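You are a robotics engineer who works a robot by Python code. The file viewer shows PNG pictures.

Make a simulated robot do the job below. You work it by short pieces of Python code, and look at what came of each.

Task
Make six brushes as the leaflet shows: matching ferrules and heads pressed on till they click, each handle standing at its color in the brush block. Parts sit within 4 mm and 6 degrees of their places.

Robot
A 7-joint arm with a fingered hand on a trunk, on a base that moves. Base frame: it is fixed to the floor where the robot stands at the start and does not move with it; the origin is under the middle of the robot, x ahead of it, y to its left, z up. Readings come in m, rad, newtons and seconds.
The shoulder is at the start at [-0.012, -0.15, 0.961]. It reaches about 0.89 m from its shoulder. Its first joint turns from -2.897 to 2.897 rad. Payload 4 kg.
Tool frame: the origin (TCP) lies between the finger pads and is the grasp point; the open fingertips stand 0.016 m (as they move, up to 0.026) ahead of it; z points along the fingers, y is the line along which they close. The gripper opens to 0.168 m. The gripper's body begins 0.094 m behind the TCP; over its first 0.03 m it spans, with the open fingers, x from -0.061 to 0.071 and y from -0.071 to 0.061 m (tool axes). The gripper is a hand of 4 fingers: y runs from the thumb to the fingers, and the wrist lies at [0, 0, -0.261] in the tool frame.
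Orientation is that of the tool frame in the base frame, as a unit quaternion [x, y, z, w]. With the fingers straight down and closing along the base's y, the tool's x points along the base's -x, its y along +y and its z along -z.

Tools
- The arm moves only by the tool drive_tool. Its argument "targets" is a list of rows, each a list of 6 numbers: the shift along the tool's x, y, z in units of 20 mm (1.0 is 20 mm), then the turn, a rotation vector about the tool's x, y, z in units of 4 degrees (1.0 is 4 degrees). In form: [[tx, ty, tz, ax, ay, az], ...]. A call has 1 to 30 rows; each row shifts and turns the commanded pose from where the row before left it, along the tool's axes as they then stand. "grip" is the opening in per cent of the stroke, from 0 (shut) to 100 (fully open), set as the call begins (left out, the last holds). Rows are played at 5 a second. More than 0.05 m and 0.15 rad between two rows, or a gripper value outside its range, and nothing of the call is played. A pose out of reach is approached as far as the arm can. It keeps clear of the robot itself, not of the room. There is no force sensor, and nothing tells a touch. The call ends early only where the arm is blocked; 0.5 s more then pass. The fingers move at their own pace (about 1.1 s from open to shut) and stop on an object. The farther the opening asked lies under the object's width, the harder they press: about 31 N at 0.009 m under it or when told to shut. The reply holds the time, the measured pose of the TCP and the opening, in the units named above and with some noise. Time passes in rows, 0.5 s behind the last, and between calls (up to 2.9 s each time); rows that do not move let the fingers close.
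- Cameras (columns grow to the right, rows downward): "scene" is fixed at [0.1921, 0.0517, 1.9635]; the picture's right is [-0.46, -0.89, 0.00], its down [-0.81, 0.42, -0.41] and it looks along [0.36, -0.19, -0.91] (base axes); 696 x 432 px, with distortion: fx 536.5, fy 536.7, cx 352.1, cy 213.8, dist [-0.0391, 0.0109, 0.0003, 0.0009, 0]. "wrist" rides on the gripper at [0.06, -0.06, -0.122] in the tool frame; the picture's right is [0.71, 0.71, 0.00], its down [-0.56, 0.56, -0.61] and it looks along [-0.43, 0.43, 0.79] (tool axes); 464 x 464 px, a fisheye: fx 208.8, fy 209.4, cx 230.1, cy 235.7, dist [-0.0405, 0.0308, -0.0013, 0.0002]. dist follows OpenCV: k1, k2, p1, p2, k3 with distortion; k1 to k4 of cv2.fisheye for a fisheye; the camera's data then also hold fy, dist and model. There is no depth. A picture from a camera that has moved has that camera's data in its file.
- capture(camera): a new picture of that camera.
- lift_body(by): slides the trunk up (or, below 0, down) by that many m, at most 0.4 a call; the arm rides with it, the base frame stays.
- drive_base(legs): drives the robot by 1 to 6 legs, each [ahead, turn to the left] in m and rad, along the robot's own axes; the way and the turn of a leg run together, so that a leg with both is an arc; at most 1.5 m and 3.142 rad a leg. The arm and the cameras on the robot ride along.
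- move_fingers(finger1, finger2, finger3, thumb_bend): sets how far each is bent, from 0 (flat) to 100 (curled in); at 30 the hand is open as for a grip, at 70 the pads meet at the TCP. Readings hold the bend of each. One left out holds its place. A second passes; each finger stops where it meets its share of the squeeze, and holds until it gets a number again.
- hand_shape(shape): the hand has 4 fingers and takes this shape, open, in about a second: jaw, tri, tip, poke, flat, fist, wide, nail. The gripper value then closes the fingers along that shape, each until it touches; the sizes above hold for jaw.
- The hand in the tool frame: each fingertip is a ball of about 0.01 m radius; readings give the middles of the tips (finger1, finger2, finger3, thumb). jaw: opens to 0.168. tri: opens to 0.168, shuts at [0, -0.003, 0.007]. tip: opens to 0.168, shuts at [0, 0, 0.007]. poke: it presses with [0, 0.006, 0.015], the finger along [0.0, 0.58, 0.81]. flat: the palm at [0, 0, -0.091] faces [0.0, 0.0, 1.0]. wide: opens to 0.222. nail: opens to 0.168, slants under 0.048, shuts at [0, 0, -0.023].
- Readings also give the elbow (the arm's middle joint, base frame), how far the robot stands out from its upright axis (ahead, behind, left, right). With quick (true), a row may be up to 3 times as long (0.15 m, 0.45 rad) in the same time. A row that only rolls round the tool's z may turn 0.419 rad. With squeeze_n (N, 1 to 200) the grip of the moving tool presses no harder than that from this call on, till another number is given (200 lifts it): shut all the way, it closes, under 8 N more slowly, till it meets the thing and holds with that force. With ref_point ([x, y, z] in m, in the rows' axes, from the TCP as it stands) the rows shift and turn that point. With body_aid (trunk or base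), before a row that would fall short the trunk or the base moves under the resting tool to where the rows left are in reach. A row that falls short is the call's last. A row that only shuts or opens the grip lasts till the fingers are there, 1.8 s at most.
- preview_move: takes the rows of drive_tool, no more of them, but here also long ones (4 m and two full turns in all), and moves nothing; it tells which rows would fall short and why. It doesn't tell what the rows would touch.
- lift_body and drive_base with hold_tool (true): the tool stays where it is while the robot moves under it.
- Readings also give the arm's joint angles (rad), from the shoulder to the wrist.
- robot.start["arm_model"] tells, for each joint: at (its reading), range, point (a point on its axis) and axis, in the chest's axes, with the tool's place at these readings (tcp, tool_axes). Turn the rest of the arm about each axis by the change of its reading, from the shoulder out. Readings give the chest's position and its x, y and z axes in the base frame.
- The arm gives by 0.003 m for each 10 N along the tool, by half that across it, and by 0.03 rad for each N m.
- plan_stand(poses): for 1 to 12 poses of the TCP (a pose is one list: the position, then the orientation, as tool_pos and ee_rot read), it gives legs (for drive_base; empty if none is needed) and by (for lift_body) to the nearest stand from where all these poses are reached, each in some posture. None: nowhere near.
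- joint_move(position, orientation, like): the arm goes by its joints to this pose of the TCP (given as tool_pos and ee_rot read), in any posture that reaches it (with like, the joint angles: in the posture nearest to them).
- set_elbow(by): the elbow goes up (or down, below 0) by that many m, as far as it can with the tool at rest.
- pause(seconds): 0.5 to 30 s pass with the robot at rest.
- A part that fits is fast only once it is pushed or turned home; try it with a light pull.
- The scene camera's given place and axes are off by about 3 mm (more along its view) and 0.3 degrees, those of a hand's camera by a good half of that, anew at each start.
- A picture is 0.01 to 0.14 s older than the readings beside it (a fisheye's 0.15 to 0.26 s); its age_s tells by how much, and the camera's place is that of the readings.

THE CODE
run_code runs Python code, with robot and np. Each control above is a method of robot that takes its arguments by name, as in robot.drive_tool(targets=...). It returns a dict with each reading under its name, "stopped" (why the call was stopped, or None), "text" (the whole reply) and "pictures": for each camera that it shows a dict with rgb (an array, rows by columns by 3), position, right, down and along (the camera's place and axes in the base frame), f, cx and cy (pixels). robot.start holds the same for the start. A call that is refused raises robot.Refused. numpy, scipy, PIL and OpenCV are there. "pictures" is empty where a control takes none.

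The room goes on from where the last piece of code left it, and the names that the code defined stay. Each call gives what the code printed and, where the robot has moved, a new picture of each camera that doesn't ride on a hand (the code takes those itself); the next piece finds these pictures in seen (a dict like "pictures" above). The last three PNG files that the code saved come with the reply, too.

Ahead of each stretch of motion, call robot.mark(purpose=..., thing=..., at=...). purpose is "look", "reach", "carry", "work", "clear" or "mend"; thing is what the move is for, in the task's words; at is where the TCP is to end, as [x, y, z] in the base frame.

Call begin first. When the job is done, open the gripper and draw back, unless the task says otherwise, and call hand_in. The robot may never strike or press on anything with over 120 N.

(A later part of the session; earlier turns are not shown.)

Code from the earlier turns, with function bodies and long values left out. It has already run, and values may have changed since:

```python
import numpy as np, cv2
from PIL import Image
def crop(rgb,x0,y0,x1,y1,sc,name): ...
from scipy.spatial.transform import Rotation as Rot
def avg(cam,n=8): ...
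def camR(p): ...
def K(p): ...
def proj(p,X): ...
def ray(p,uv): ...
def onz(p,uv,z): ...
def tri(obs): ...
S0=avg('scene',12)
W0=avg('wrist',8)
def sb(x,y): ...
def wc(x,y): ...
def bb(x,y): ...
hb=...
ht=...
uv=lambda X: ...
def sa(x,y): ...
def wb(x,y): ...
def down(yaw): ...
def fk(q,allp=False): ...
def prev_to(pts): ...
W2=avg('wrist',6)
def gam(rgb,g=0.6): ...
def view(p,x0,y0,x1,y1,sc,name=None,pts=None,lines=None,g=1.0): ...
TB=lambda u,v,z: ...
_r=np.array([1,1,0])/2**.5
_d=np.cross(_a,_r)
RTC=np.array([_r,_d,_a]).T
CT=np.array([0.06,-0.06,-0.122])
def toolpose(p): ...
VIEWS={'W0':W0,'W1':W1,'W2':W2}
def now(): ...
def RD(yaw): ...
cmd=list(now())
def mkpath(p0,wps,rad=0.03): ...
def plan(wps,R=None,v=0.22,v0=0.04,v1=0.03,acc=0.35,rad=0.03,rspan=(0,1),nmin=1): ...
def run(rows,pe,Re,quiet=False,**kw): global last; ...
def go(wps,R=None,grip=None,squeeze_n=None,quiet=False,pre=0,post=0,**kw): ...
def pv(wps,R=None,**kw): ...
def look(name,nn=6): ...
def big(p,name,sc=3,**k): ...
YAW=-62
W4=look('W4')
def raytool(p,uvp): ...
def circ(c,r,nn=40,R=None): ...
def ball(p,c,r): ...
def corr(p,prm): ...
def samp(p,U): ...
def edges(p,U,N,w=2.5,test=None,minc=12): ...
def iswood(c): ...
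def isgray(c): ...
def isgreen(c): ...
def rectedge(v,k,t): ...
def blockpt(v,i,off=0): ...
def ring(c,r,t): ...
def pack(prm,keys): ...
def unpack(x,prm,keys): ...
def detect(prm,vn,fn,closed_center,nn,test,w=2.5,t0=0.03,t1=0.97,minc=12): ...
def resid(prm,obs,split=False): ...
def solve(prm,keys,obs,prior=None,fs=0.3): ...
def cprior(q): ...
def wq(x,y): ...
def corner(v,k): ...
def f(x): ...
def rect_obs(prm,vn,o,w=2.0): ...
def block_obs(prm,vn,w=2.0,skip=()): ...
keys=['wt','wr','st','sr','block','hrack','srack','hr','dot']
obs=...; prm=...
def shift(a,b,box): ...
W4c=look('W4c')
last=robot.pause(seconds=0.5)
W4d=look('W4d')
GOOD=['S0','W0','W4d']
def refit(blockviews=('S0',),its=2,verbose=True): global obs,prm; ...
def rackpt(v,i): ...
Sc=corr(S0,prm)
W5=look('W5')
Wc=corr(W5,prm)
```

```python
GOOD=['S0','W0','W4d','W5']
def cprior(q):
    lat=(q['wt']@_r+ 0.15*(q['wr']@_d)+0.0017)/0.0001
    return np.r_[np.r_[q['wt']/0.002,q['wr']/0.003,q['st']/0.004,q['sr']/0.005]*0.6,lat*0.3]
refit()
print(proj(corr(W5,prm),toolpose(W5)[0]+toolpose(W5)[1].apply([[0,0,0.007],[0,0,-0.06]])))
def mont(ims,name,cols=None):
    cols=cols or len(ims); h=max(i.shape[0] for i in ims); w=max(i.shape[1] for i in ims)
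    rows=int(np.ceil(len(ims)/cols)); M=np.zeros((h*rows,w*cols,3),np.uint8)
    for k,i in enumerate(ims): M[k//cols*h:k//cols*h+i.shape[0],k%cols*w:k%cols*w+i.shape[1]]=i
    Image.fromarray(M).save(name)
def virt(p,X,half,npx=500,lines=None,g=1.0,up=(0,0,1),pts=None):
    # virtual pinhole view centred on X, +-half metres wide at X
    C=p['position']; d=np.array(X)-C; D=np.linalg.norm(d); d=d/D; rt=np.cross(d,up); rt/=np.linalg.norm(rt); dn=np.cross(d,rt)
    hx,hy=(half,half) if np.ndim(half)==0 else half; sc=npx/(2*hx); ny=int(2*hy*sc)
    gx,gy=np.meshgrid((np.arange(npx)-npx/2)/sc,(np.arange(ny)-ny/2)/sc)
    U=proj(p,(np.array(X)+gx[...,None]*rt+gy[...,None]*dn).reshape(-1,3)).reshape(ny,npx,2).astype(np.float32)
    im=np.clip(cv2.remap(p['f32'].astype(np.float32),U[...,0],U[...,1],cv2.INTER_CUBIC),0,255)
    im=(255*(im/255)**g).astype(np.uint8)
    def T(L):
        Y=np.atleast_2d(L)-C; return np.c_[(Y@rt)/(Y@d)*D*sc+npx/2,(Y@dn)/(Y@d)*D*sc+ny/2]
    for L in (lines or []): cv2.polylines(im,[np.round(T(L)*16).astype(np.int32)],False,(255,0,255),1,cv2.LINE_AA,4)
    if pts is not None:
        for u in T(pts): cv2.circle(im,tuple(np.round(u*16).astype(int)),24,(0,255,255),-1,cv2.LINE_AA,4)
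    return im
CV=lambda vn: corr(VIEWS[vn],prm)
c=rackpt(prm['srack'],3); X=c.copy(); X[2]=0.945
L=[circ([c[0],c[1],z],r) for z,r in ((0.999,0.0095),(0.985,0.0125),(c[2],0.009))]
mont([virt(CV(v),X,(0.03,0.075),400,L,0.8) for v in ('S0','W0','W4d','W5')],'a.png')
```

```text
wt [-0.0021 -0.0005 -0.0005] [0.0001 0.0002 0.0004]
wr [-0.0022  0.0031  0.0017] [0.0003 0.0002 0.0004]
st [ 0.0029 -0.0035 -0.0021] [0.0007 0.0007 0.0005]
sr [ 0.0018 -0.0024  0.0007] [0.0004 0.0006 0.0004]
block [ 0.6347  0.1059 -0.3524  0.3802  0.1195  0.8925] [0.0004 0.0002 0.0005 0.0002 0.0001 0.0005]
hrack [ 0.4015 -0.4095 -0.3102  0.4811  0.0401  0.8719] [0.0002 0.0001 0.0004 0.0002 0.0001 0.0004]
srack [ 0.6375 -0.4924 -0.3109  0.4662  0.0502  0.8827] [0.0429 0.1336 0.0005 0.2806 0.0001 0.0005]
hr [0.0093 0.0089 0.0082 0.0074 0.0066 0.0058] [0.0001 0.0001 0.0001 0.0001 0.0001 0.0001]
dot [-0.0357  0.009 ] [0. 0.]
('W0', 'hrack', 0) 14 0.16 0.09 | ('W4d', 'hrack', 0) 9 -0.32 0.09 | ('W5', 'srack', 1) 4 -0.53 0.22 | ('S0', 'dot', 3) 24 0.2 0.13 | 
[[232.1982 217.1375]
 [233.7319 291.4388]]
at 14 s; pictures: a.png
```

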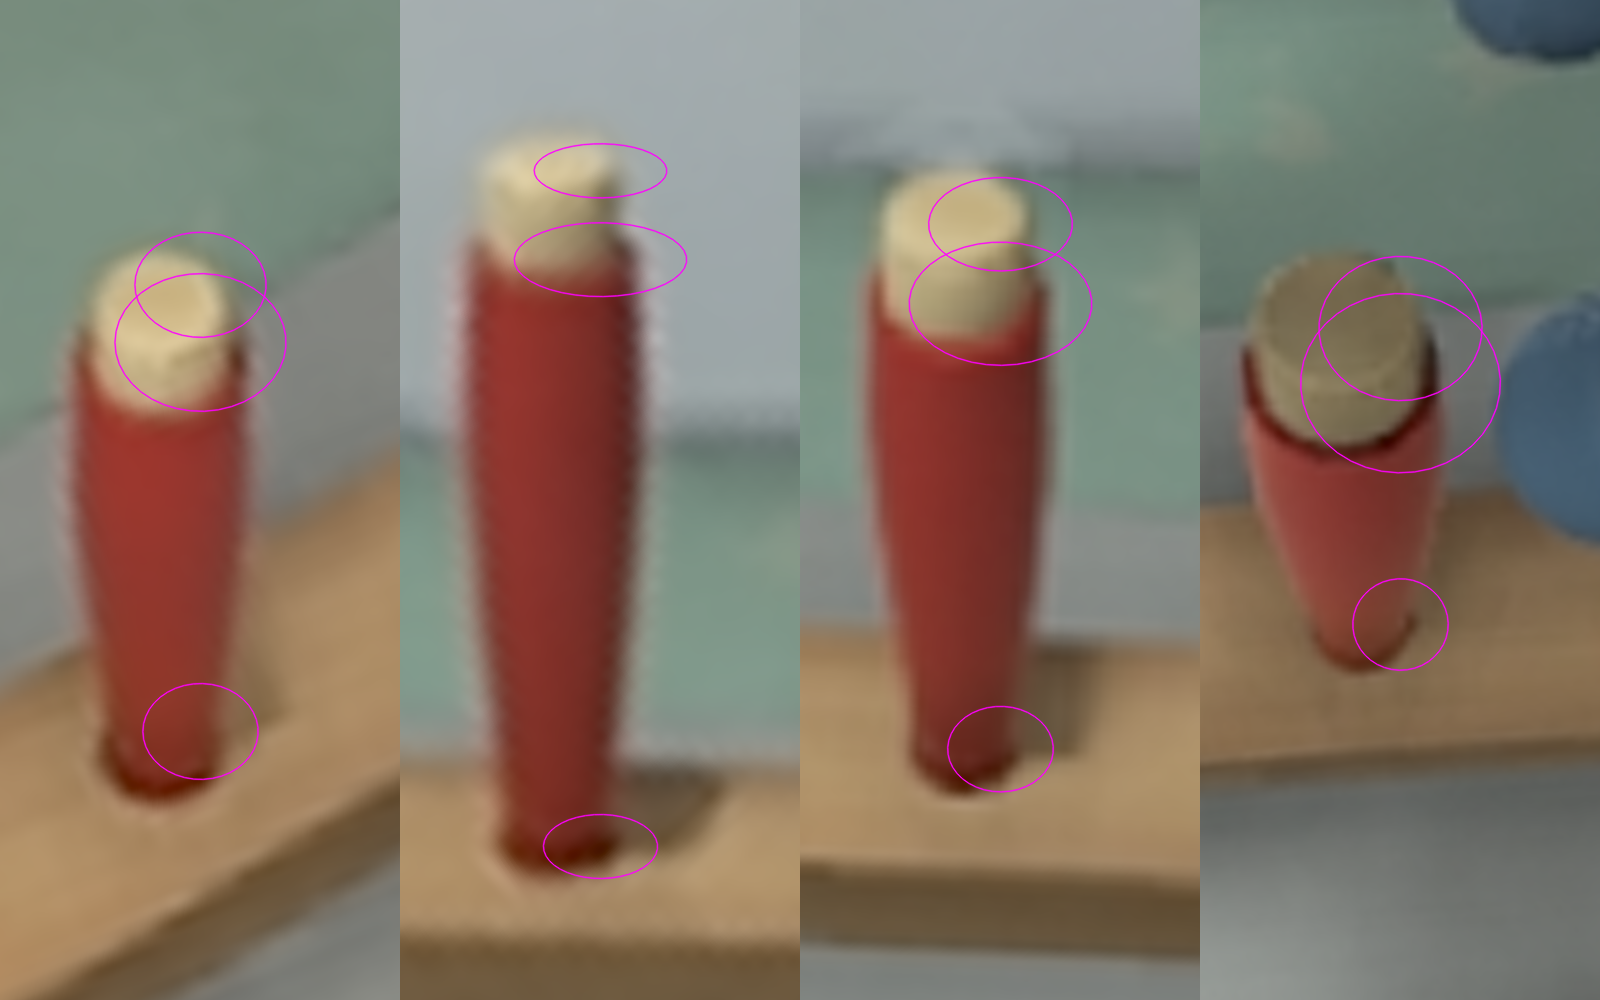

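```python
_cp=cprior
def cprior(q): return np.r_[_cp(q),(q['srack'][3]-0.482)/0.0005]
prm['srack'][:4]=[0.6395,-0.4855,-0.3105,0.482]
refit()
def frame(ax):
    ax=ax/np.linalg.norm(ax); e1=np.cross([0,1,0],ax); e1/=np.linalg.norm(e1); return np.array([e1,np.cross(ax,e1),ax]).T
def body(b):   # b = x,y,z of reference point, tilt slopes x,y
    return np.array(b[:3]),frame(np.array([b[3],b[4],1.0]))
def sil(pc,b,h,r,dr,side):
    o,F=body(b); c=F.T@(pc['position']-o); D=np.hypot(c[0],c[1]); a0=np.arctan2(c[1],c[0])
    cs=np.clip((r+dr*(c[2]-h))/D,-1,1); ph=a0+side*np.arccos(cs)
    return o+np.c_[r*np.cos(ph),r*np.sin(ph),h+0*ph]@F.T
def arc(pc,b,h,r,ph):  # ph in rad from the direction towards the camera
    o,F=body(b); c=F.T@(pc['position']-o); a0=np.arctan2(c[1],c[0])
    return o+np.c_[r*np.cos(ph+a0),r*np.sin(ph+a0),h+0*ph]@F.T
def axpt(b,X):
    o,F=body(b); return o+np.outer((X-o)@F[:,2],F[:,2])
def hue(c): return cv2.cvtColor((np.clip(c,0,255)/255).astype(np.float32)[None],cv2.COLOR_RGB2HSV)[0]
HUE={'red':(350,14),'blue':(212,235),'green':(100,135),'yellow':(42,62),'purple':(255,295),'orange':(12,32)}
def iscol(c,k):
    h=hue(c); a,b=HUE[k]; return (((h[:,0]-a)%360)<((b-a)%360))&(h[:,1]>{'orange':0.62,'yellow':0.6,'blue':0.58}.get(k,0.42))
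def isten(c):
    h=hue(c); return (h[:,0]>28)&(h[:,0]<55)&(h[:,1]>0.18)&(h[:,1]<0.55)&(h[:,2]>0.3)
HN=np.array([-0.116,-0.10,-0.08,-0.06,-0.045,-0.03,-0.016])
def prof(q,k,h):
    r=np.interp(h,HN,q['r'+k]); dr=(np.interp(h+.002,HN,q['r'+k])-np.interp(h-.002,HN,q['r'+k]))/.004; return r,dr
def handle_obs(q,vn,k,bk,w=2.5,h0=-0.11,h1=-0.02,parts='bts'):
    out=[]; pc=corr(VIEWS[vn],q); cen=lambda q,X: axpt(q[bk],X)
    for side in (1,-1):
        def fn(q,t,side=side):
            h=h0+(h1-h0)*t; return sil(pc,q[bk],h,*prof(q,k,h),side)
        if 'b' in parts: out.append(detect(q,vn,fn,cen,40,lambda ci,co: iscol(ci,k)&~iscol(co,k)&~isfing(co),w)); out[-1]['name']=(vn,k,'body')
        fn=lambda q,t,side=side: sil(pc,q[bk],-0.003-0.005*t,q['t'+k][0]+0*t,0,side)
        if 't' in parts: out.append(detect(q,vn,fn,cen,5,lambda ci,co: isten(ci)&~isten(co),w)); out[-1]['name']=(vn,k,'ten')
    if 't' in parts:
        fn=lambda q,t: arc(pc,q[bk],0,q['t'+k][0]-0.0006,np.pi+(t-.5)*1.8)
        out.append(detect(q,vn,fn,cen,12,lambda ci,co: isten(ci)&~isten(co),w)); out[-1]['name']=(vn,k,'top')
    if 's' in parts:
        fn=lambda q,t: arc(pc,q[bk],-q['t'+k][1],q['t'+k][0],(t-.5)*1.8)
        out.append(detect(q,vn,fn,cen,12,lambda ci,co: isten(ci)&~isten(co),w)); out[-1]['name']=(vn,k,'sh')
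    return [o for o in out if len(o['t'])>=3]
def isfing(c):
    h=hue(c); return (h[:,0]>195)&(h[:,0]<222)&(h[:,1]>0.3)&(h[:,1]<0.6)
RACK=['blue','yellow','orange','red','purple','green']
SZ={'red':1.0,'blue':0.9,'green':0.8,'yellow':0.7,'purple':0.6,'orange':0.5}
def hlines(q,k,bk,pc):
    b=q[bk]; h=np.linspace(HN[0],HN[-1],30); a=np.linspace(0,2*np.pi,40)
    return [sil(pc,b,h,*prof(q,k,h),1),sil(pc,b,h,*prof(q,k,h),-1),arc(pc,b,0,q['t'+k][0]-0.0006,a),arc(pc,b,-q['t'+k][1],q['t'+k][0],a)]
for i,k in enumerate(RACK):
    c=rackpt(prm['srack'],i); prm['b'+k]=np.array([c[0],c[1],0.9995,0,0])
    prm['r'+k]=np.array([8,9.5,11.5,12.8,13.3,13.2,12.5])*1e-3*(0.12+0.88*SZ[k]); prm['t'+k]=np.array([0.0103*SZ[k],0.014])
    for it,w in enumerate((3.5,2.5,2)):
        ob=sum([handle_obs(prm,v,k,'b'+k,w) for v in GOOD],[])
        pr=lambda q: np.r_[np.diff(q['r'+k],2)/0.003,q['b'+k][3:]/0.05,(q['t'+k][1]-0.014)/0.004]
        prm,sd=solve(prm,['b'+k,'r'+k,'t'+k],ob,pr)
    b=prm['b'+k]; print(k,b,'at rack',b[:2]-b[3:]*0.117-c[:2],'r',np.round(prm['r'+k]*1e3,1),'ten',prm['t'+k],'sd',sd['b'+k][:3],'rms',resid(prm,ob).std().round(2))
k='red';X=prm['bred'][:3]-[0,0,0.055]
mont([virt(CV(v),X,(0.03,0.075),400,hlines(prm,k,'b'+k,CV(v)),0.8) for v in GOOD],'a.png')
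```

```text
wt [-0.0021 -0.0006 -0.0005] [0.0001 0.0002 0.0004]
wr [-0.0025  0.0031  0.0019] [0.0003 0.0002 0.0004]
st [ 0.0028 -0.0034 -0.0021] [0.0007 0.0007 0.0005]
sr [ 0.0017 -0.0026  0.0005] [0.0004 0.0006 0.0004]
block [ 0.6349  0.1059 -0.3526  0.3803  0.1195  0.8926] [0.0004 0.0002 0.0005 0.0002 0.0001 0.0005]
hrack [ 0.4015 -0.4094 -0.3104  0.4812  0.0401  0.8719] [0.0002 0.0001 0.0005 0.0002 0.0001 0.0005]
srack [ 0.6401 -0.485  -0.3113  0.482   0.0502  0.8826] [0.0002 0.0002 0.0005 0.0001 0.0001 0.0005]
hr [0.0093 0.0089 0.0082 0.0074 0.0066 0.0058] [0.0001 0.0001 0.0001 0.0001 0.0001 0.0001]
dot [-0.0357  0.009 ] [0. 0.]
('W0', 'hrack', 0) 14 0.16 0.09 | ('W4d', 'hrack', 0) 9 -0.33 0.09 | ('W5', 'srack', 1) 6 -0.67 0.24 | ('S0', 'dot', 3) 24 0.2 0.13 | 
blue [ 0.7016 -0.295   1.0004 -0.0056  0.0239] at rack [ 0.0006 -0.0044] r [ 9.4 10.2 10.9 11.7 12.1 11.9 11.2] ten [0.0085 0.0134] sd [0.0002 0.0001 0.0002] rms 0.3
yellow [ 0.6764 -0.3717  1.0007 -0.0196  0.0083] at rack [ 0.0017 -0.0026] r [7.  7.8 8.3 8.9 9.7 9.9 9.8] ten [0.0064 0.0142] sd [0.0002 0.0001 0.0002] rms 0.52
orange [ 0.6526 -0.4485  0.9979  0.001   0.0013] at rack [ 0.0001 -0.0019] r [4.9 5.6 6.5 7.2 7.6 7.6 7.5] ten [0.0045 0.0101] sd [0.0002 0.0001 0.0002] rms 0.37
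red [ 0.6284 -0.5247  0.9991  0.0025 -0.    ] at rack [ 0.0004 -0.0014] r [ 7.5  9.  11.1 12.4 13.  12.7 12. ] ten [0.0097 0.0134] sd [0.0001 0.0001 0.0002] rms 0.46
purple [ 0.6029 -0.6     0.9992 -0.0141  0.0158] at rack [ 0.0015 -0.0019] r [5.6 6.4 7.3 8.3 8.9 8.8 8.4] ten [0.0055 0.0121] sd [0.0001 0.0001 0.0002] rms 0.23
green [ 0.5799 -0.6777  0.9984  0.0083 -0.0055] at rack [ 0.0005 -0.0005] r [ 6.4  7.4  8.9 10.6 11.2 11.1 10.5] ten [0.0071 0.0144] sd [0.0001 0.0003 0.0003] rms 0.35
at 14 s; pictures: a.png
```

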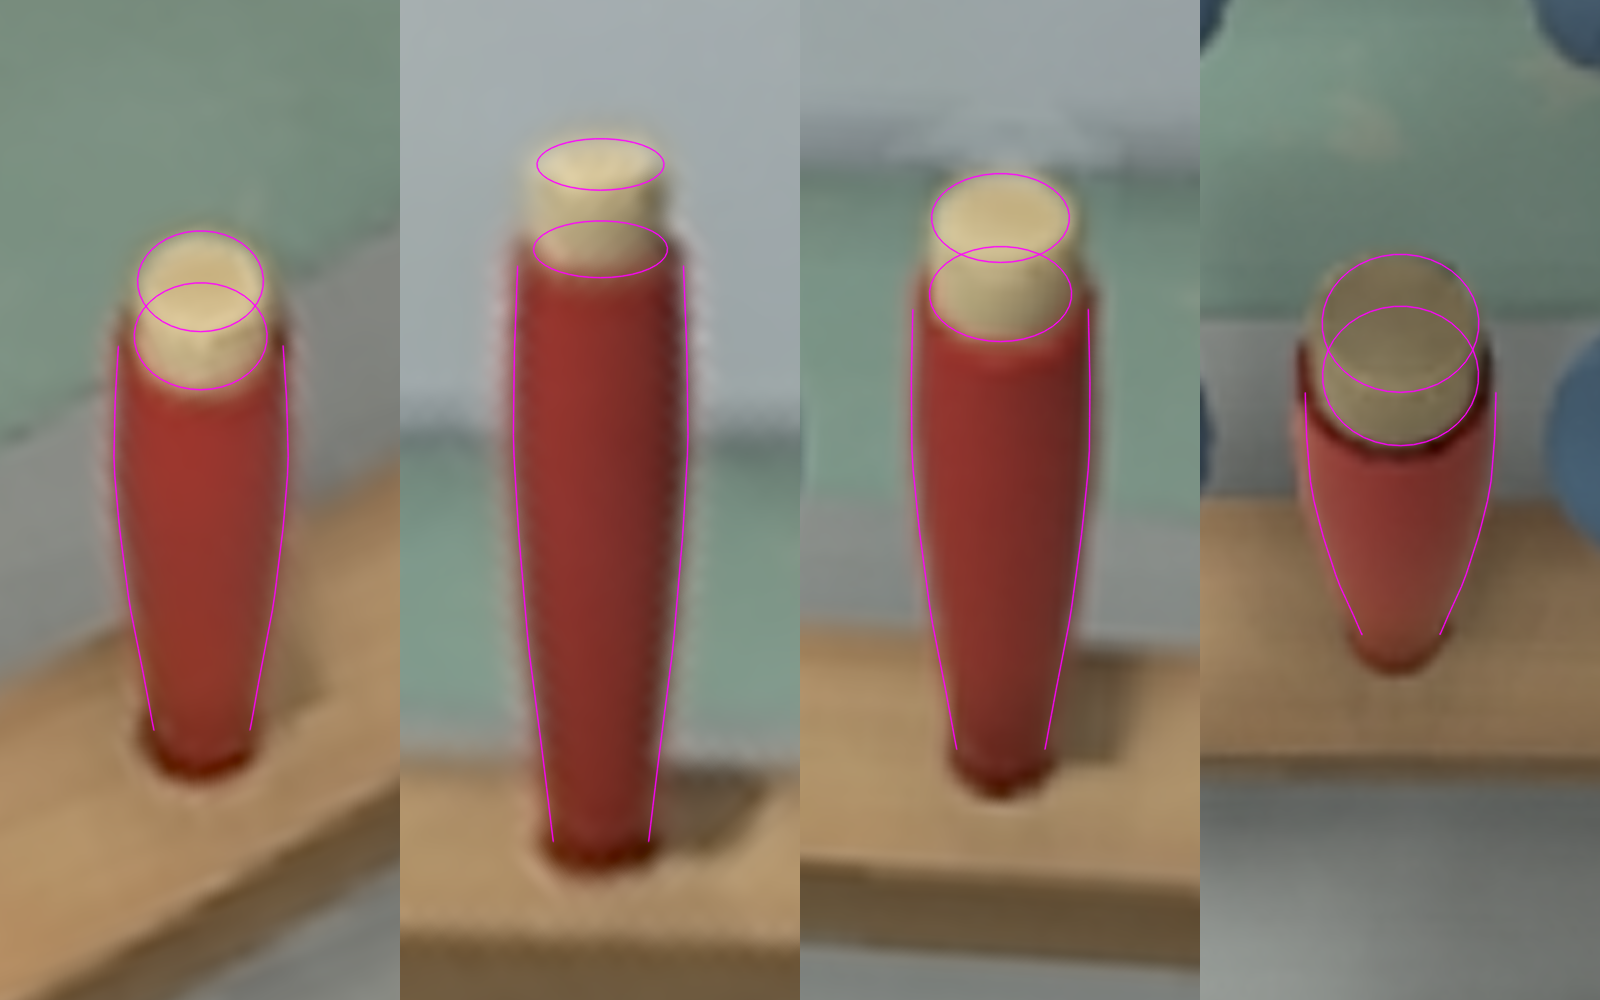

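```python
def grip(g,squeeze_n=None,nrows=1,quiet=False):
    k={} if squeeze_n is None else {'squeeze_n':squeeze_n}
    return run([[0.]*6]*nrows,cmd[0],cmd[1],quiet,grip=g,**k)
go([[0.6279,-0.5246,0.961]],RD(YAW),v=0.12,post=1)
W6=look('W6')
robot.mark(purpose='reach',thing='red handle',at=[0.628,-0.525,0.961])
grip(0,squeeze_n=20)
W7=look('W7'); big(W7,'a.png')
k='red';X=prm['bred'][:3]-[0,0,0.055]
mont([virt(CV(v),X,(0.04,0.075),600,hlines(prm,k,'b'+k,CV(v)),0.8) for v in ('W6','W7')],'b.png')
```

```text
n 5 t 15.0 stop None pos [ 0.6277 -0.5252  0.9624] err mm [-0.2 -0.6  1.4] rot err [-0.16  0.01 -0.04] read-cam [ 1.4 -0.1 -1.2] w 0.0532
   q [1.077, -0.862, 0.831, 0.974, 0.002, 1.335, -0.974] chest z 1.1036 tips [[35.9, 0.6, 8.3], [0.1, 35.1, 6.2], [-36.0, -0.1, 6.5], [0.4, -35.9, 6.5]]
n 1 t 16.5 stop None pos [ 0.6277 -0.5252  0.9623] err mm [-0.2 -0.6  1.3] rot err [-0.16  0.   -0.05] read-cam [ 1.5 -0.1 -1.1] w 0.0187
   q [1.077, -0.862, 0.831, 0.974, 0.002, 1.335, -0.974] chest z 1.1035 tips [[18.3, -0.3, 7.5], [0.3, 19.6, 6.5], [-20.0, 0.1, 6.2], [0.4, -18.8, 6.2]]
at 17 s; pictures: scene, a.png, b.png
```

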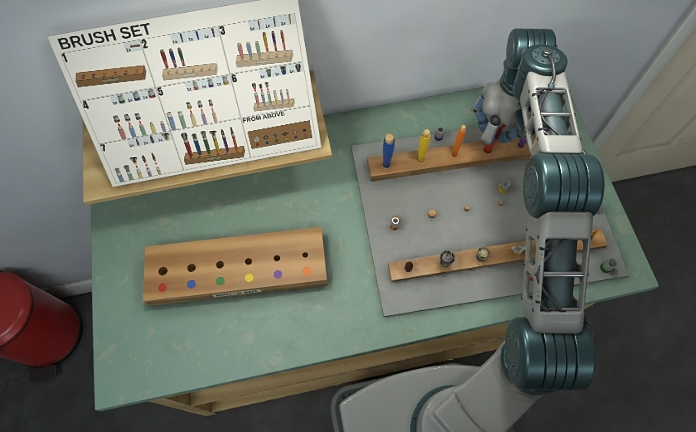

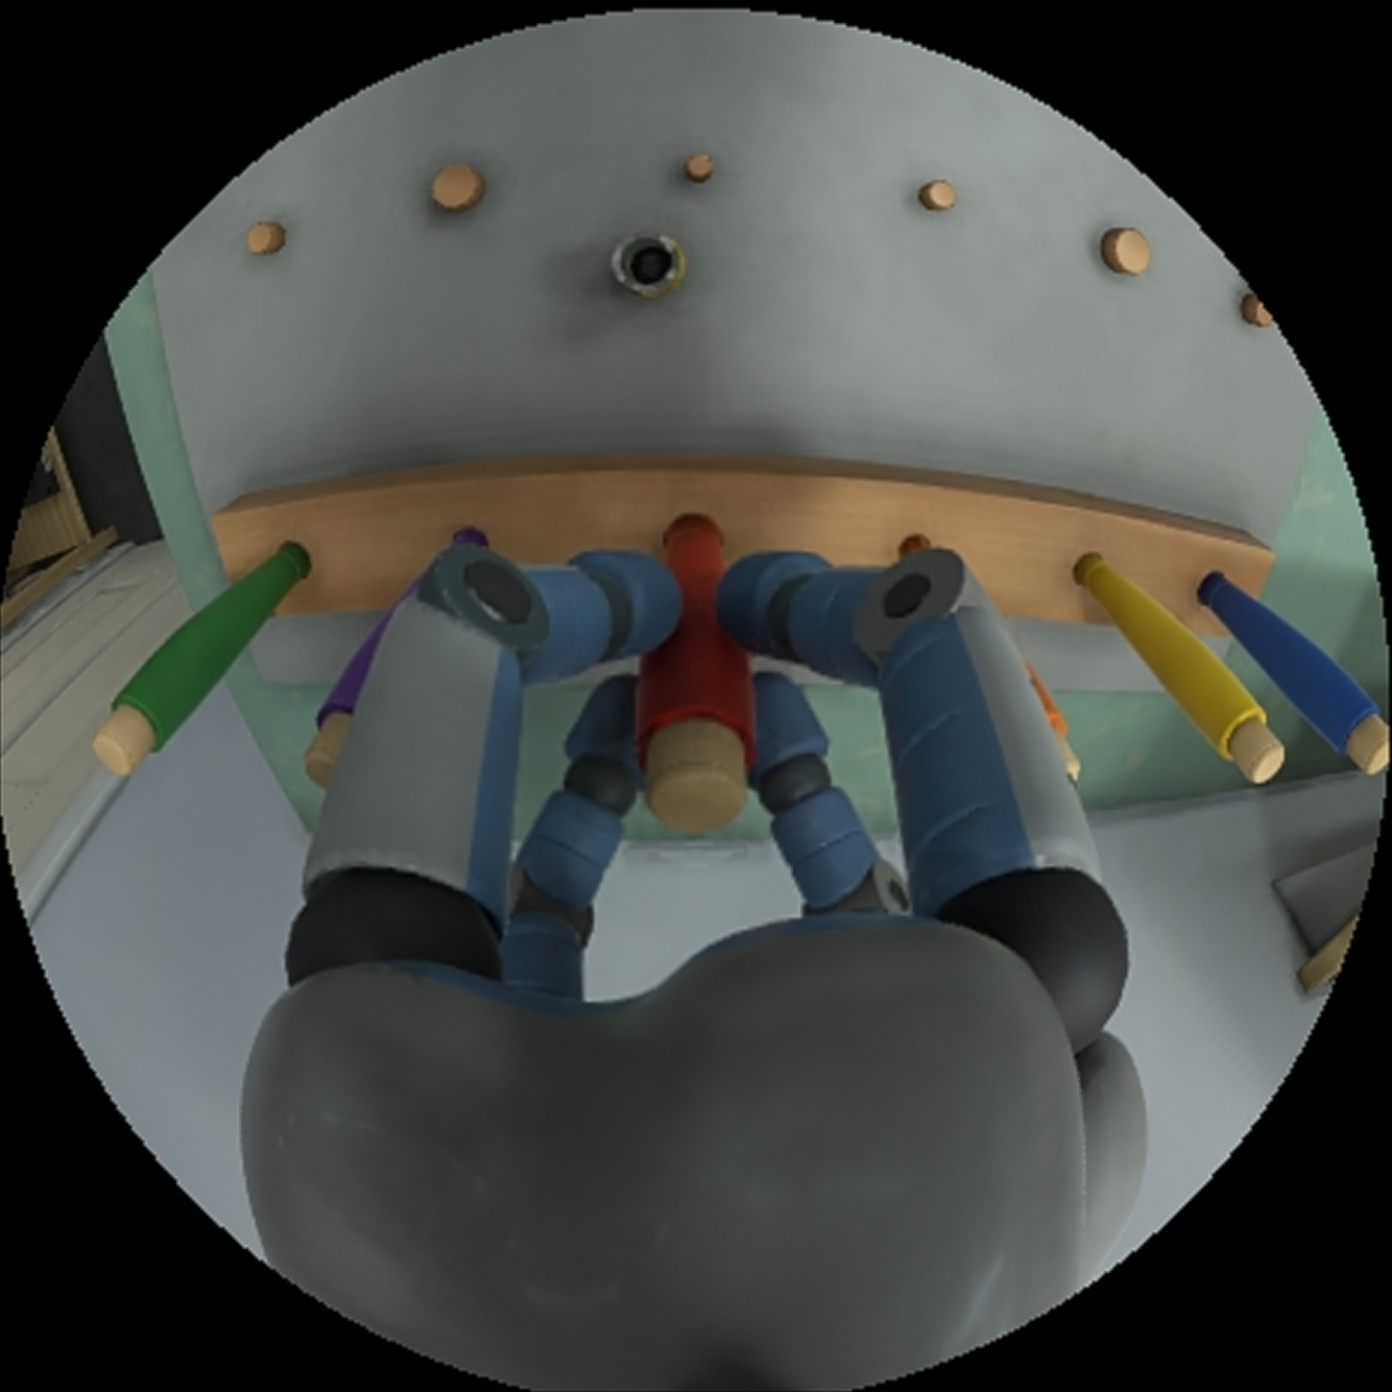

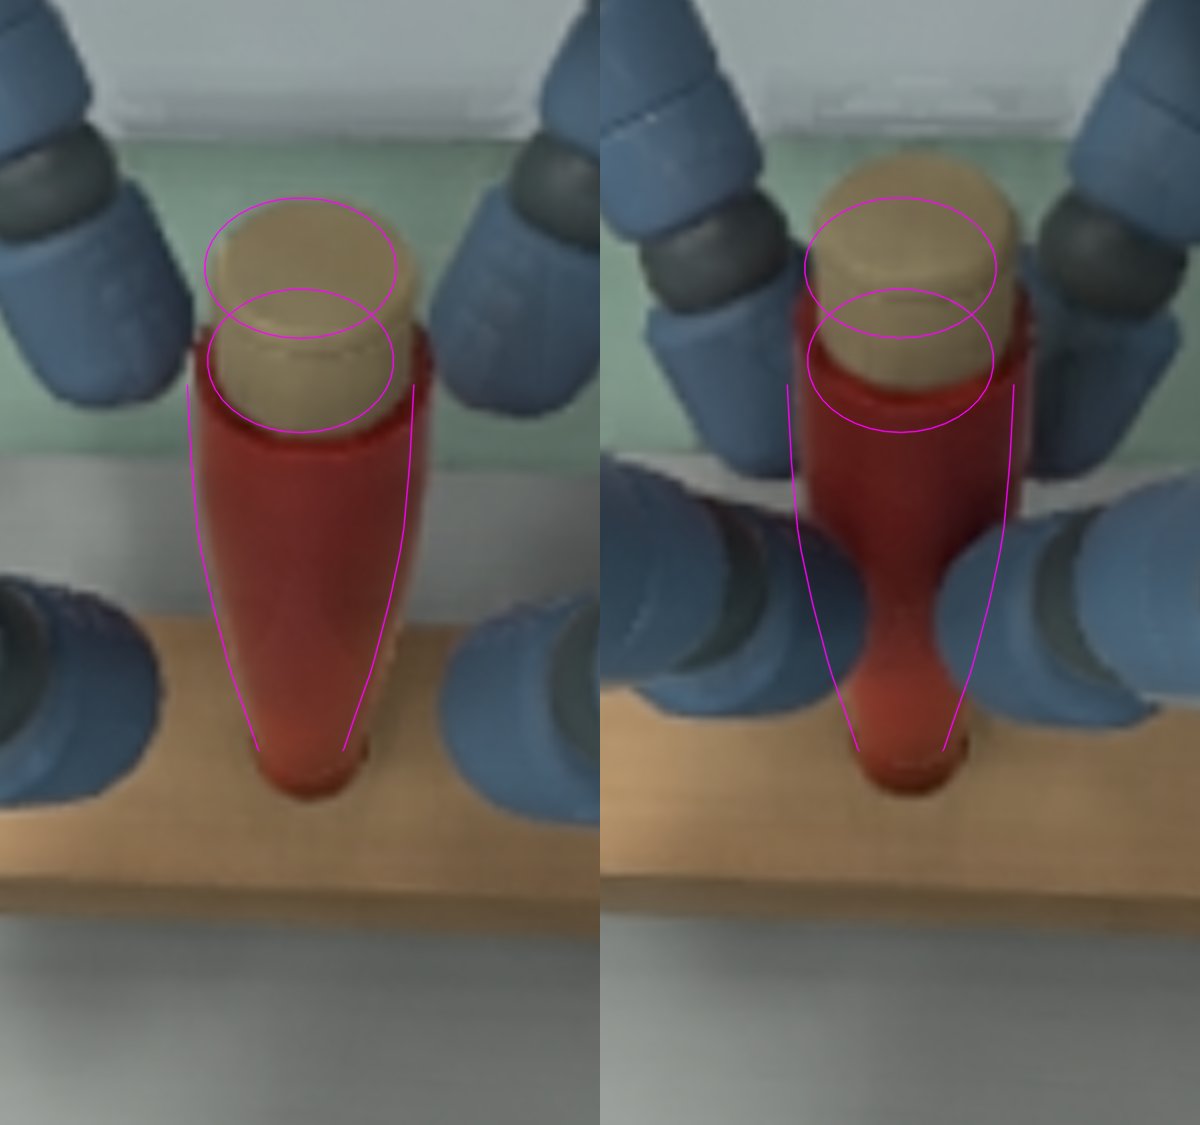

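```python
X,e=tri([(CV('S0'),[331,153]),(CV('W4d'),[1152/3-.5,962/3-1.4])]); print('shelf corner',X,uv(X),e)
X,e=tri([(CV('S0'),[321,147]),(CV('W4d'),[1297/3-.5,812/3-1.4])]); print('leaflet corner',X,uv(X),e)
view(VIEWS['W4d'],370,230,464,350,9,'a.png')
for vn in ('W6','W7'):
    q=dict(prm); q['bx']=prm['bred']+np.array([0.0005,-0.0016,0,0,0])+(np.array([0.004,-0.001,0.004,0.03,-0.01]) if vn=='W7' else 0)
    for w in (4,2.5,2):
        ob=handle_obs(q,vn,'red','bx',w)
        q,sd=solve(q,['bx'],ob,lambda q:np.r_[q['bx'][3:]/0.1])
    print(vn,q['bx'],sd['bx'],[(o['name'][2],len(o['t']),round(np.median(r),2)) for o,r in zip(ob,resid(q,ob,True))])
    im=virt(CV(vn),prm['bred'][:3]-[0,0,0.055],(0.04,0.075),600,hlines(q,'red','bx',CV(vn)),0.8)
    ims=[im] if vn=='W6' else ims+[im]
mont(ims,'b.png')
```

```text
shelf corner [ 0.764  -0.2233  1.0206] [[ 0.7959 -0.0139  1.0206]] [array([ 13.82, -31.37]), array([ 18.76, -30.15])]
leaflet corner [ 0.7309 -0.1524  1.0223] [[0.7453 0.0458 1.0223]] [array([ 0.02, -0.22]), array([ 0.06, -0.21])]
W6 [ 0.626  -0.5254  1.001   0.002   0.0085] [0.0003 0.0001 0.0002 0.0059 0.0013] [('body', 20, np.float64(-0.13)), ('body', 39, np.float64(-0.04)), ('ten', 4, np.float64(-0.29)), ('top', 12, np.float64(0.09)), ('sh', 9, np.float64(0.13))]
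W7 [ 0.6263 -0.5259  1.0078 -0.0081  0.0007] [0.0004 0.0001 0.0005 0.0039 0.0014] [('body', 15, np.float64(0.05)), ('body', 13, np.float64(0.06)), ('ten', 4, np.float64(0.04)), ('sh', 5, np.float64(0.0))]
at 17 s; pictures: a.png, b.png
```

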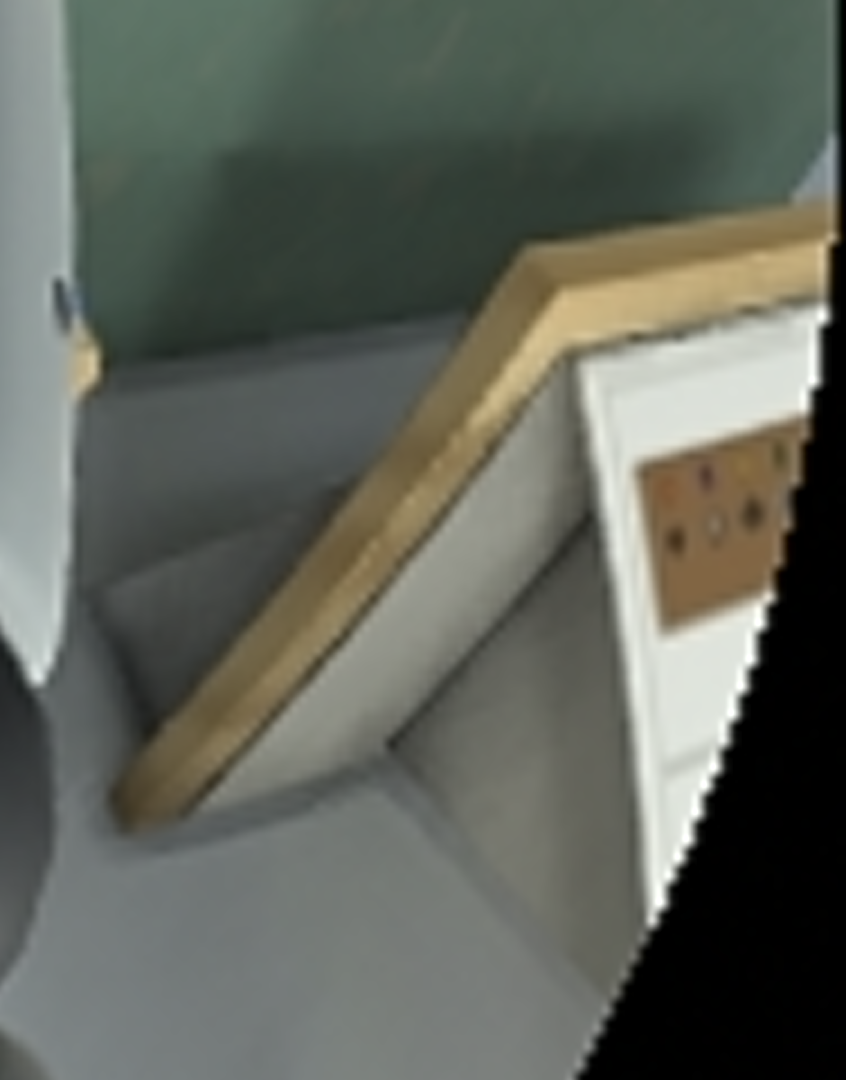

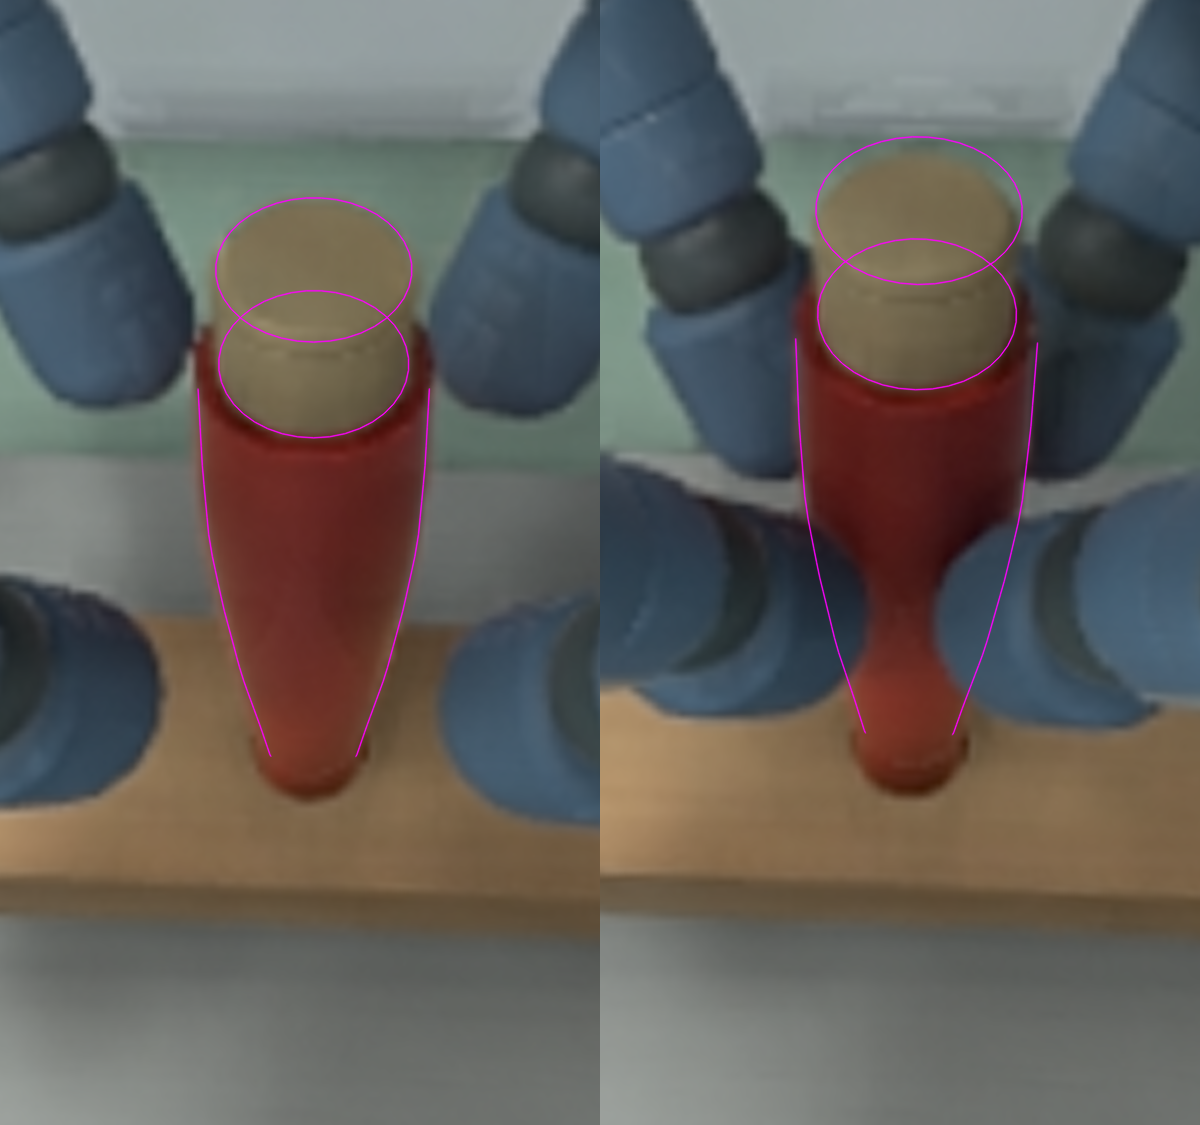

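```python
X,e=tri([(CV('S0'),[331,153]),(CV('W4d'),[432.2-.5,262.2-.5])]); print('shelf corner',X,uv(X),e)
H0=blockpt(prm['block'],0); print(H0)
p=cmd[0]
wps=[p+[0,0,0.065],TB(0.62,-0.29,1.05),TB(0.59,0.30,1.04),[H0[0],H0[1],1.02]]
pv(wps,rad=[0.025,0.08,0.05])
robot.mark(purpose='carry',thing='red handle',at=[float(H0[0]),float(H0[1]),0.965])
go(wps,rad=[0.025,0.08,0.05],acc=0.25,v0=0.02,post=2)
W8=look('W8'); big(CV('W8'),'a.png')
Image.fromarray(virt(CV('W8'),H0+[0,0,0.05],(0.06,0.085),900,[circ(H0,0.0093)],0.8)).save('b.png')
```

```text
shelf corner [ 0.7086 -0.1639  1.02  ] [[0.7267 0.0288 1.02  ]] [array([-0.03,  0.61]), array([-0.16,  0.62])]
[0.6867 0.2467 0.8926]
23 every row is in reach
n 26 t 22.0 stop None pos [0.6863 0.2451 1.0223] err mm [-0.4 -1.5  2.3] rot err [-0.18  0.06  0.02] read-cam [2.2 1.6 0.2] w 0.0205
   q [-0.379, -0.641, 0.955, 0.553, -0.037, 1.634, 0.298] chest z 1.1081 tips [[18.6, -0.1, 5.7], [0.2, 18.7, 5.9], [-18.3, 0.3, 5.6], [-0.5, -17.9, 5.8]]
at 22 s; pictures: scene, a.png, b.png
```

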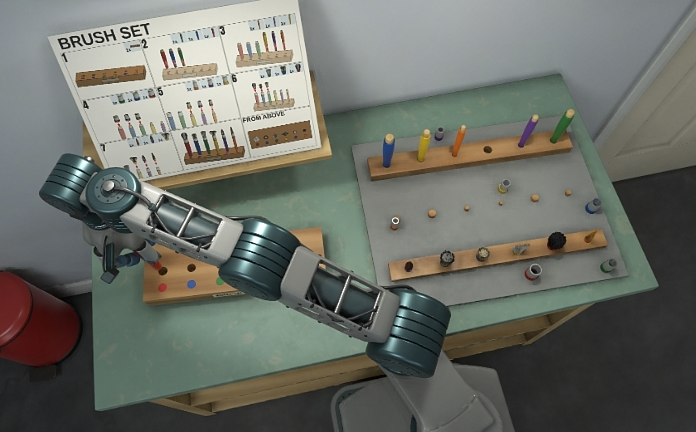

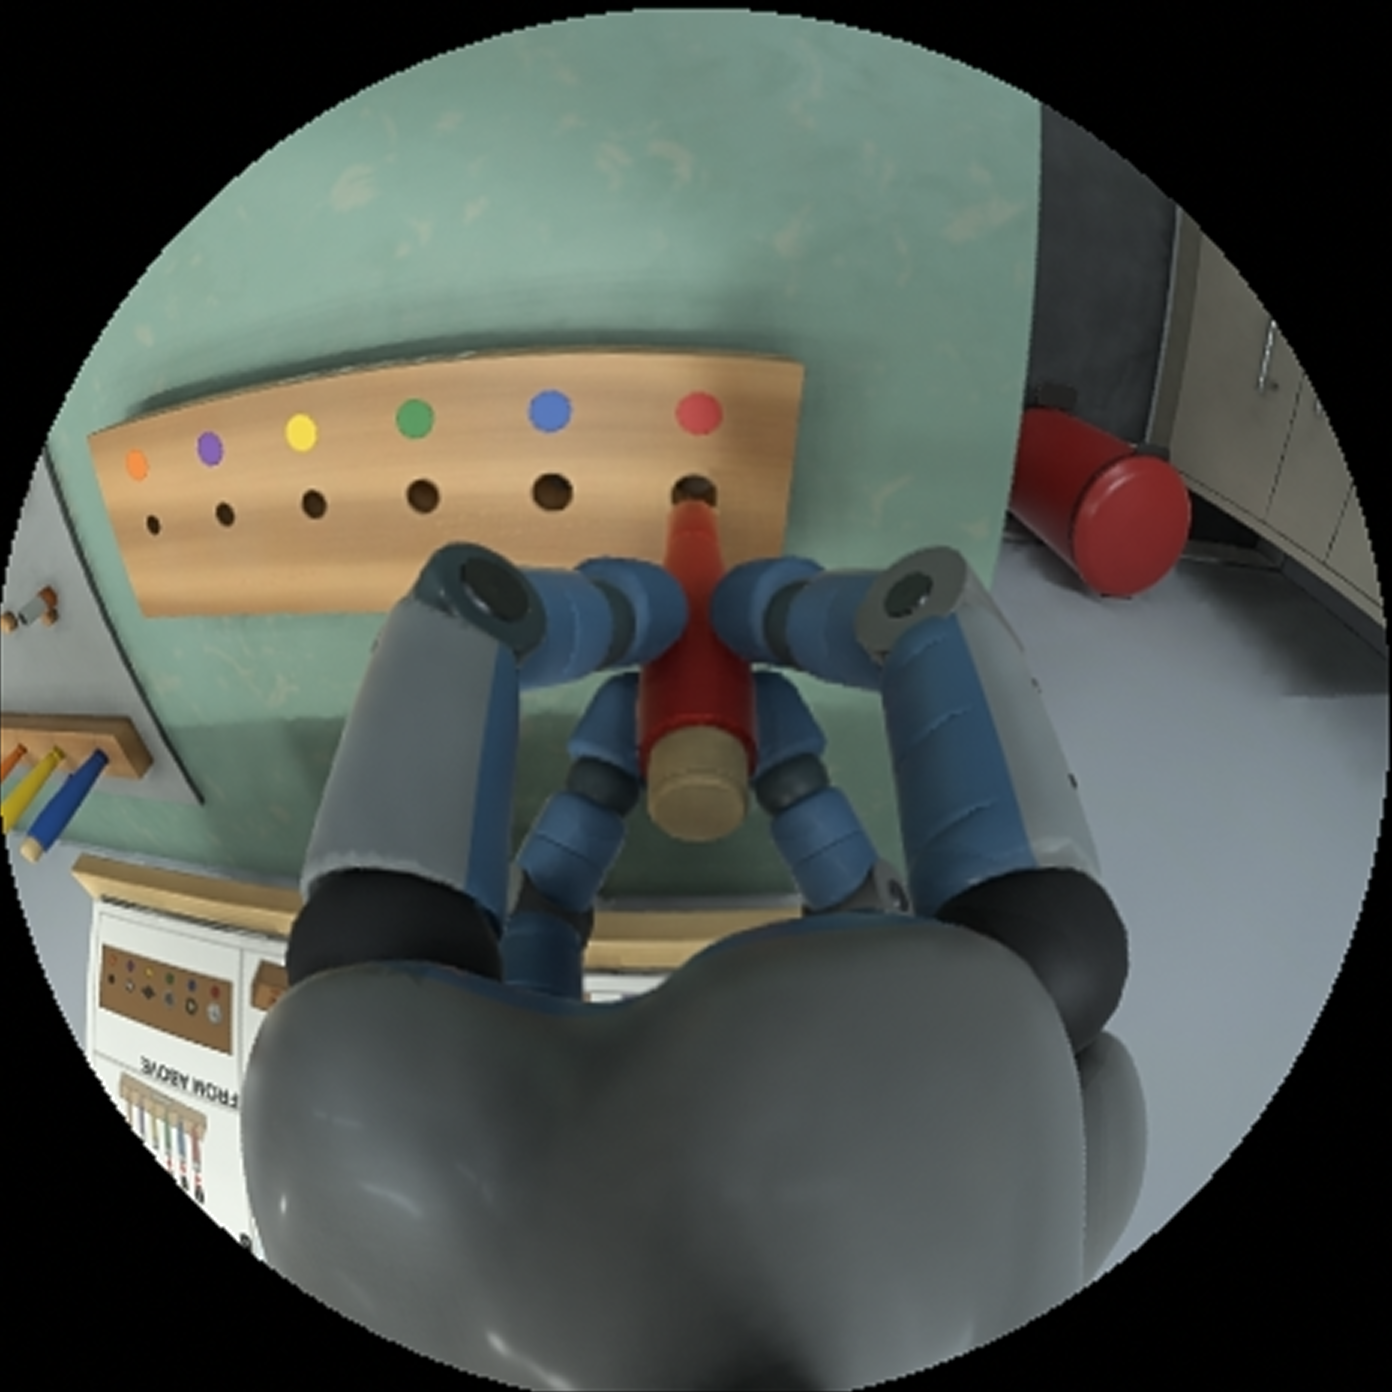

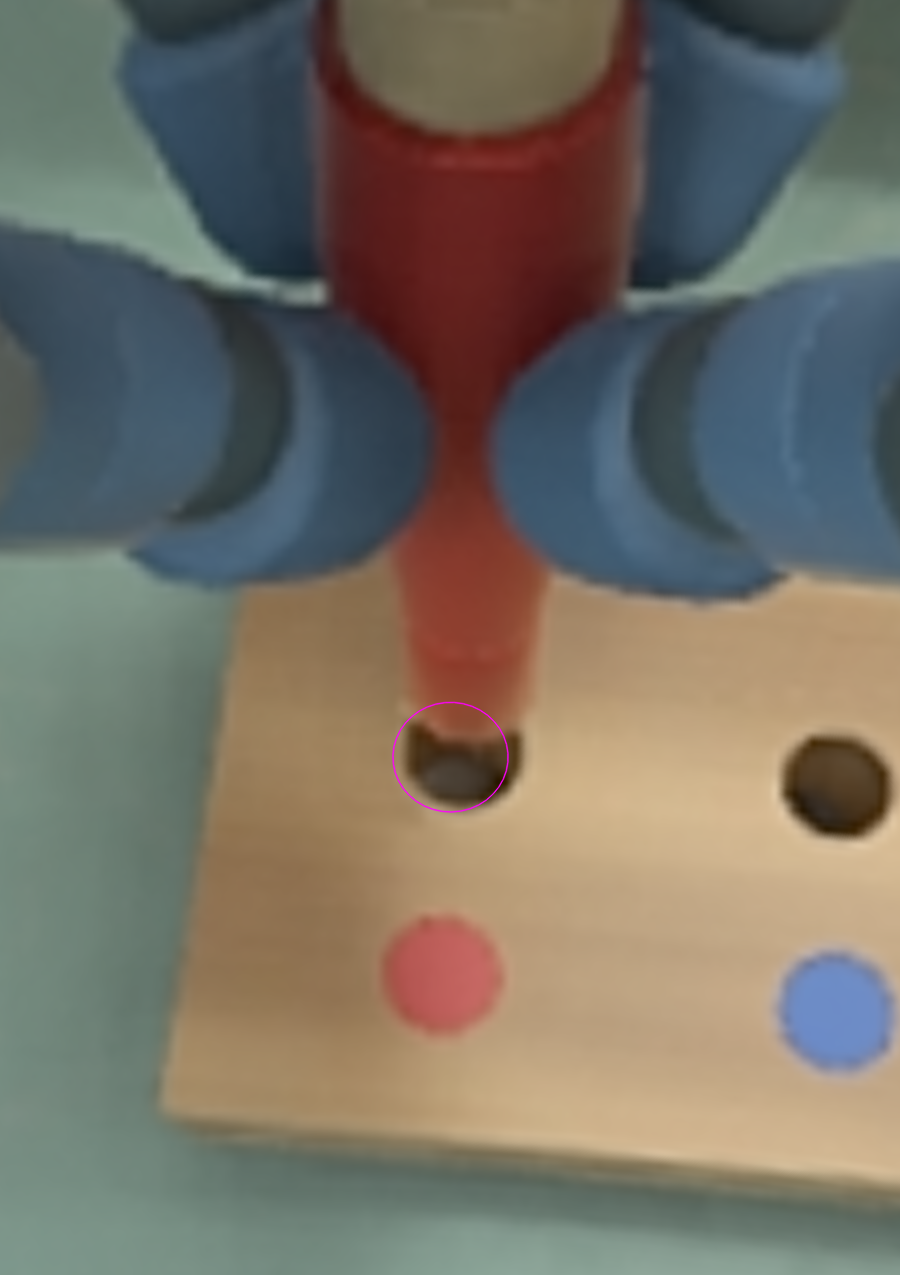

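```python
_corr0=corr
def corr(p,prm):
    q=_corr0(p,prm); k='v'+p.get('name','')
    if k!='v' and k in prm:
        d=prm[k]; R=np.array([q['right'],q['down'],q['along']]).T
        q['position']=q['position']+d[:3]; q['right'],q['down'],q['along']=(Rot.from_rotvec(d[3:]).as_matrix()@R).T
    return q
for k_,v_ in VIEWS.items(): v_['name']=k_
def look(name,nn=6,cam='wrist'):
    VIEWS[name]=avg(cam,nn); V=VIEWS[name]; V['tips']=np.array(last['fingertips']); V['name']=name; V['cmd']=(cmd[0].copy(),cmd[1]); V['read']=np.array(last['tool_pos']); return V
VIEWS['W8']['cmd']=(cmd[0].copy(),cmd[1])
def pnp_block(vn,skip=(),extra=()):
    global prm
    prm['v'+vn]=np.zeros(6)
    for w in (4,2.5,2):
        ob=block_obs(prm,vn,w,skip)+rect_obs(prm,vn,'block',w)
        prm,sd=solve(prm,['v'+vn]+list(extra),ob,lambda q:np.r_[q['v'+vn][:3]/0.003,q['v'+vn][3:]/0.01]*0.3)
    r=resid(prm,ob); print('pnp',vn,'dt mm',np.round(prm['v'+vn][:3]*1e3,2),'dr deg',np.degrees(prm['v'+vn][3:]).round(2),'n',len(ob),'mad',np.median(np.abs(r)).round(3))
    return ob
ob=pnp_block('W8',skip=(0,),extra=('hr','dot'))
print(prm['hr'],prm['dot'],[(o['name'][1:],round(float(np.median(r)),2),round(float(np.std(r)),2)) for o,r in zip(ob,resid(prm,ob,True))])
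def camtool(vn):   # tool pose that goes with the fitted camera
    pc=CV(vn); Rc=camR(pc); Rt=Rot.from_rotvec(-(Rc@RTC.T)@prm['wr']).as_matrix()@Rc@RTC.T
    return pc['position']-Rt@(CT+prm['wt']),Rot.from_matrix(Rt)
print(camtool('W8')[0],(camtool('W8')[1]*cmd[1].inv()).as_rotvec(degrees=True),cmd[0])
S8=look('S8',8,'scene')
Hs=[blockpt(prm['block'],i) for i in range(6)]
mont([virt(CV('S8'),H0+[0,0,0.03],(0.04,0.05),700,[circ(H0,0.0093)],0.8),virt(CV('W8'),H0,(0.02,0.025),700,[circ(H0,0.0093),circ(H0-[0,0,0.03],0.0093)],0.7),virt(CV('W8'),Hs[1],(0.02,0.025),700,[circ(Hs[1],0.0087),circ(Hs[1]-[0,0,0.03],0.0087)],0.6)],'a.png')
```

```text
code14:23: RuntimeWarning: invalid value encountered in sqrt
  return unpack(R.x,prm,keys),unpack(np.sqrt(np.diag(cov)),prm,keys)
pnp W8 dt mm [-0.26  2.78 -0.63] dr deg [-0.11 -0.08  0.  ] n 14 mad 0.086
[-8443.7504     0.0087     0.0081     0.0073     0.0065     0.0057] [-0.0359  0.009 ] [(('dot', 0), -0.09, 0.17), (('hole', 1), -0.0, 0.14), (('dot', 1), 0.03, 0.16), (('hole', 2), 0.0, 0.08), (('dot', 2), -0.05, 0.12), (('hole', 3), 0.01, 0.11), (('dot', 3), 0.22, 0.19), (('hole', 4), -0.0, 0.06), (('dot', 4), -0.01, 0.12), (('hole', 5), -0.01, 0.07), (('dot', 5), -0.13, 0.37), (('block', 0), 0.08, 0.07), (('block', 1), -0.05, 0.16), (('block', 2), 0.1, 0.15)]
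[0.6862 0.2477 1.0218] [-0.2875 -0.0227  0.0235] [0.6867 0.2467 1.02  ]
at 22 s; pictures: none, as the robot has not moved
```

```python
prm['hr'][0]=0.0093
mont([virt(CV('S8'),H0+[0,0,0.03],(0.04,0.05),600,[circ(H0,0.0093)],0.8),virt(CV('W8'),H0,(0.02,0.025),600,[circ(H0,0.0093),circ(H0-[0,0,0.03],0.0093)],0.7),virt(CV('W8'),Hs[1],(0.02,0.025),600,[circ(Hs[1],0.0087),circ(Hs[1]-[0,0,0.03],0.0087)],0.6)],'a.png')
view(CV('W8'),195,150,270,290,10,'b.png',g=0.8)
```

```text
at 22 s; pictures: a.png, b.png
```

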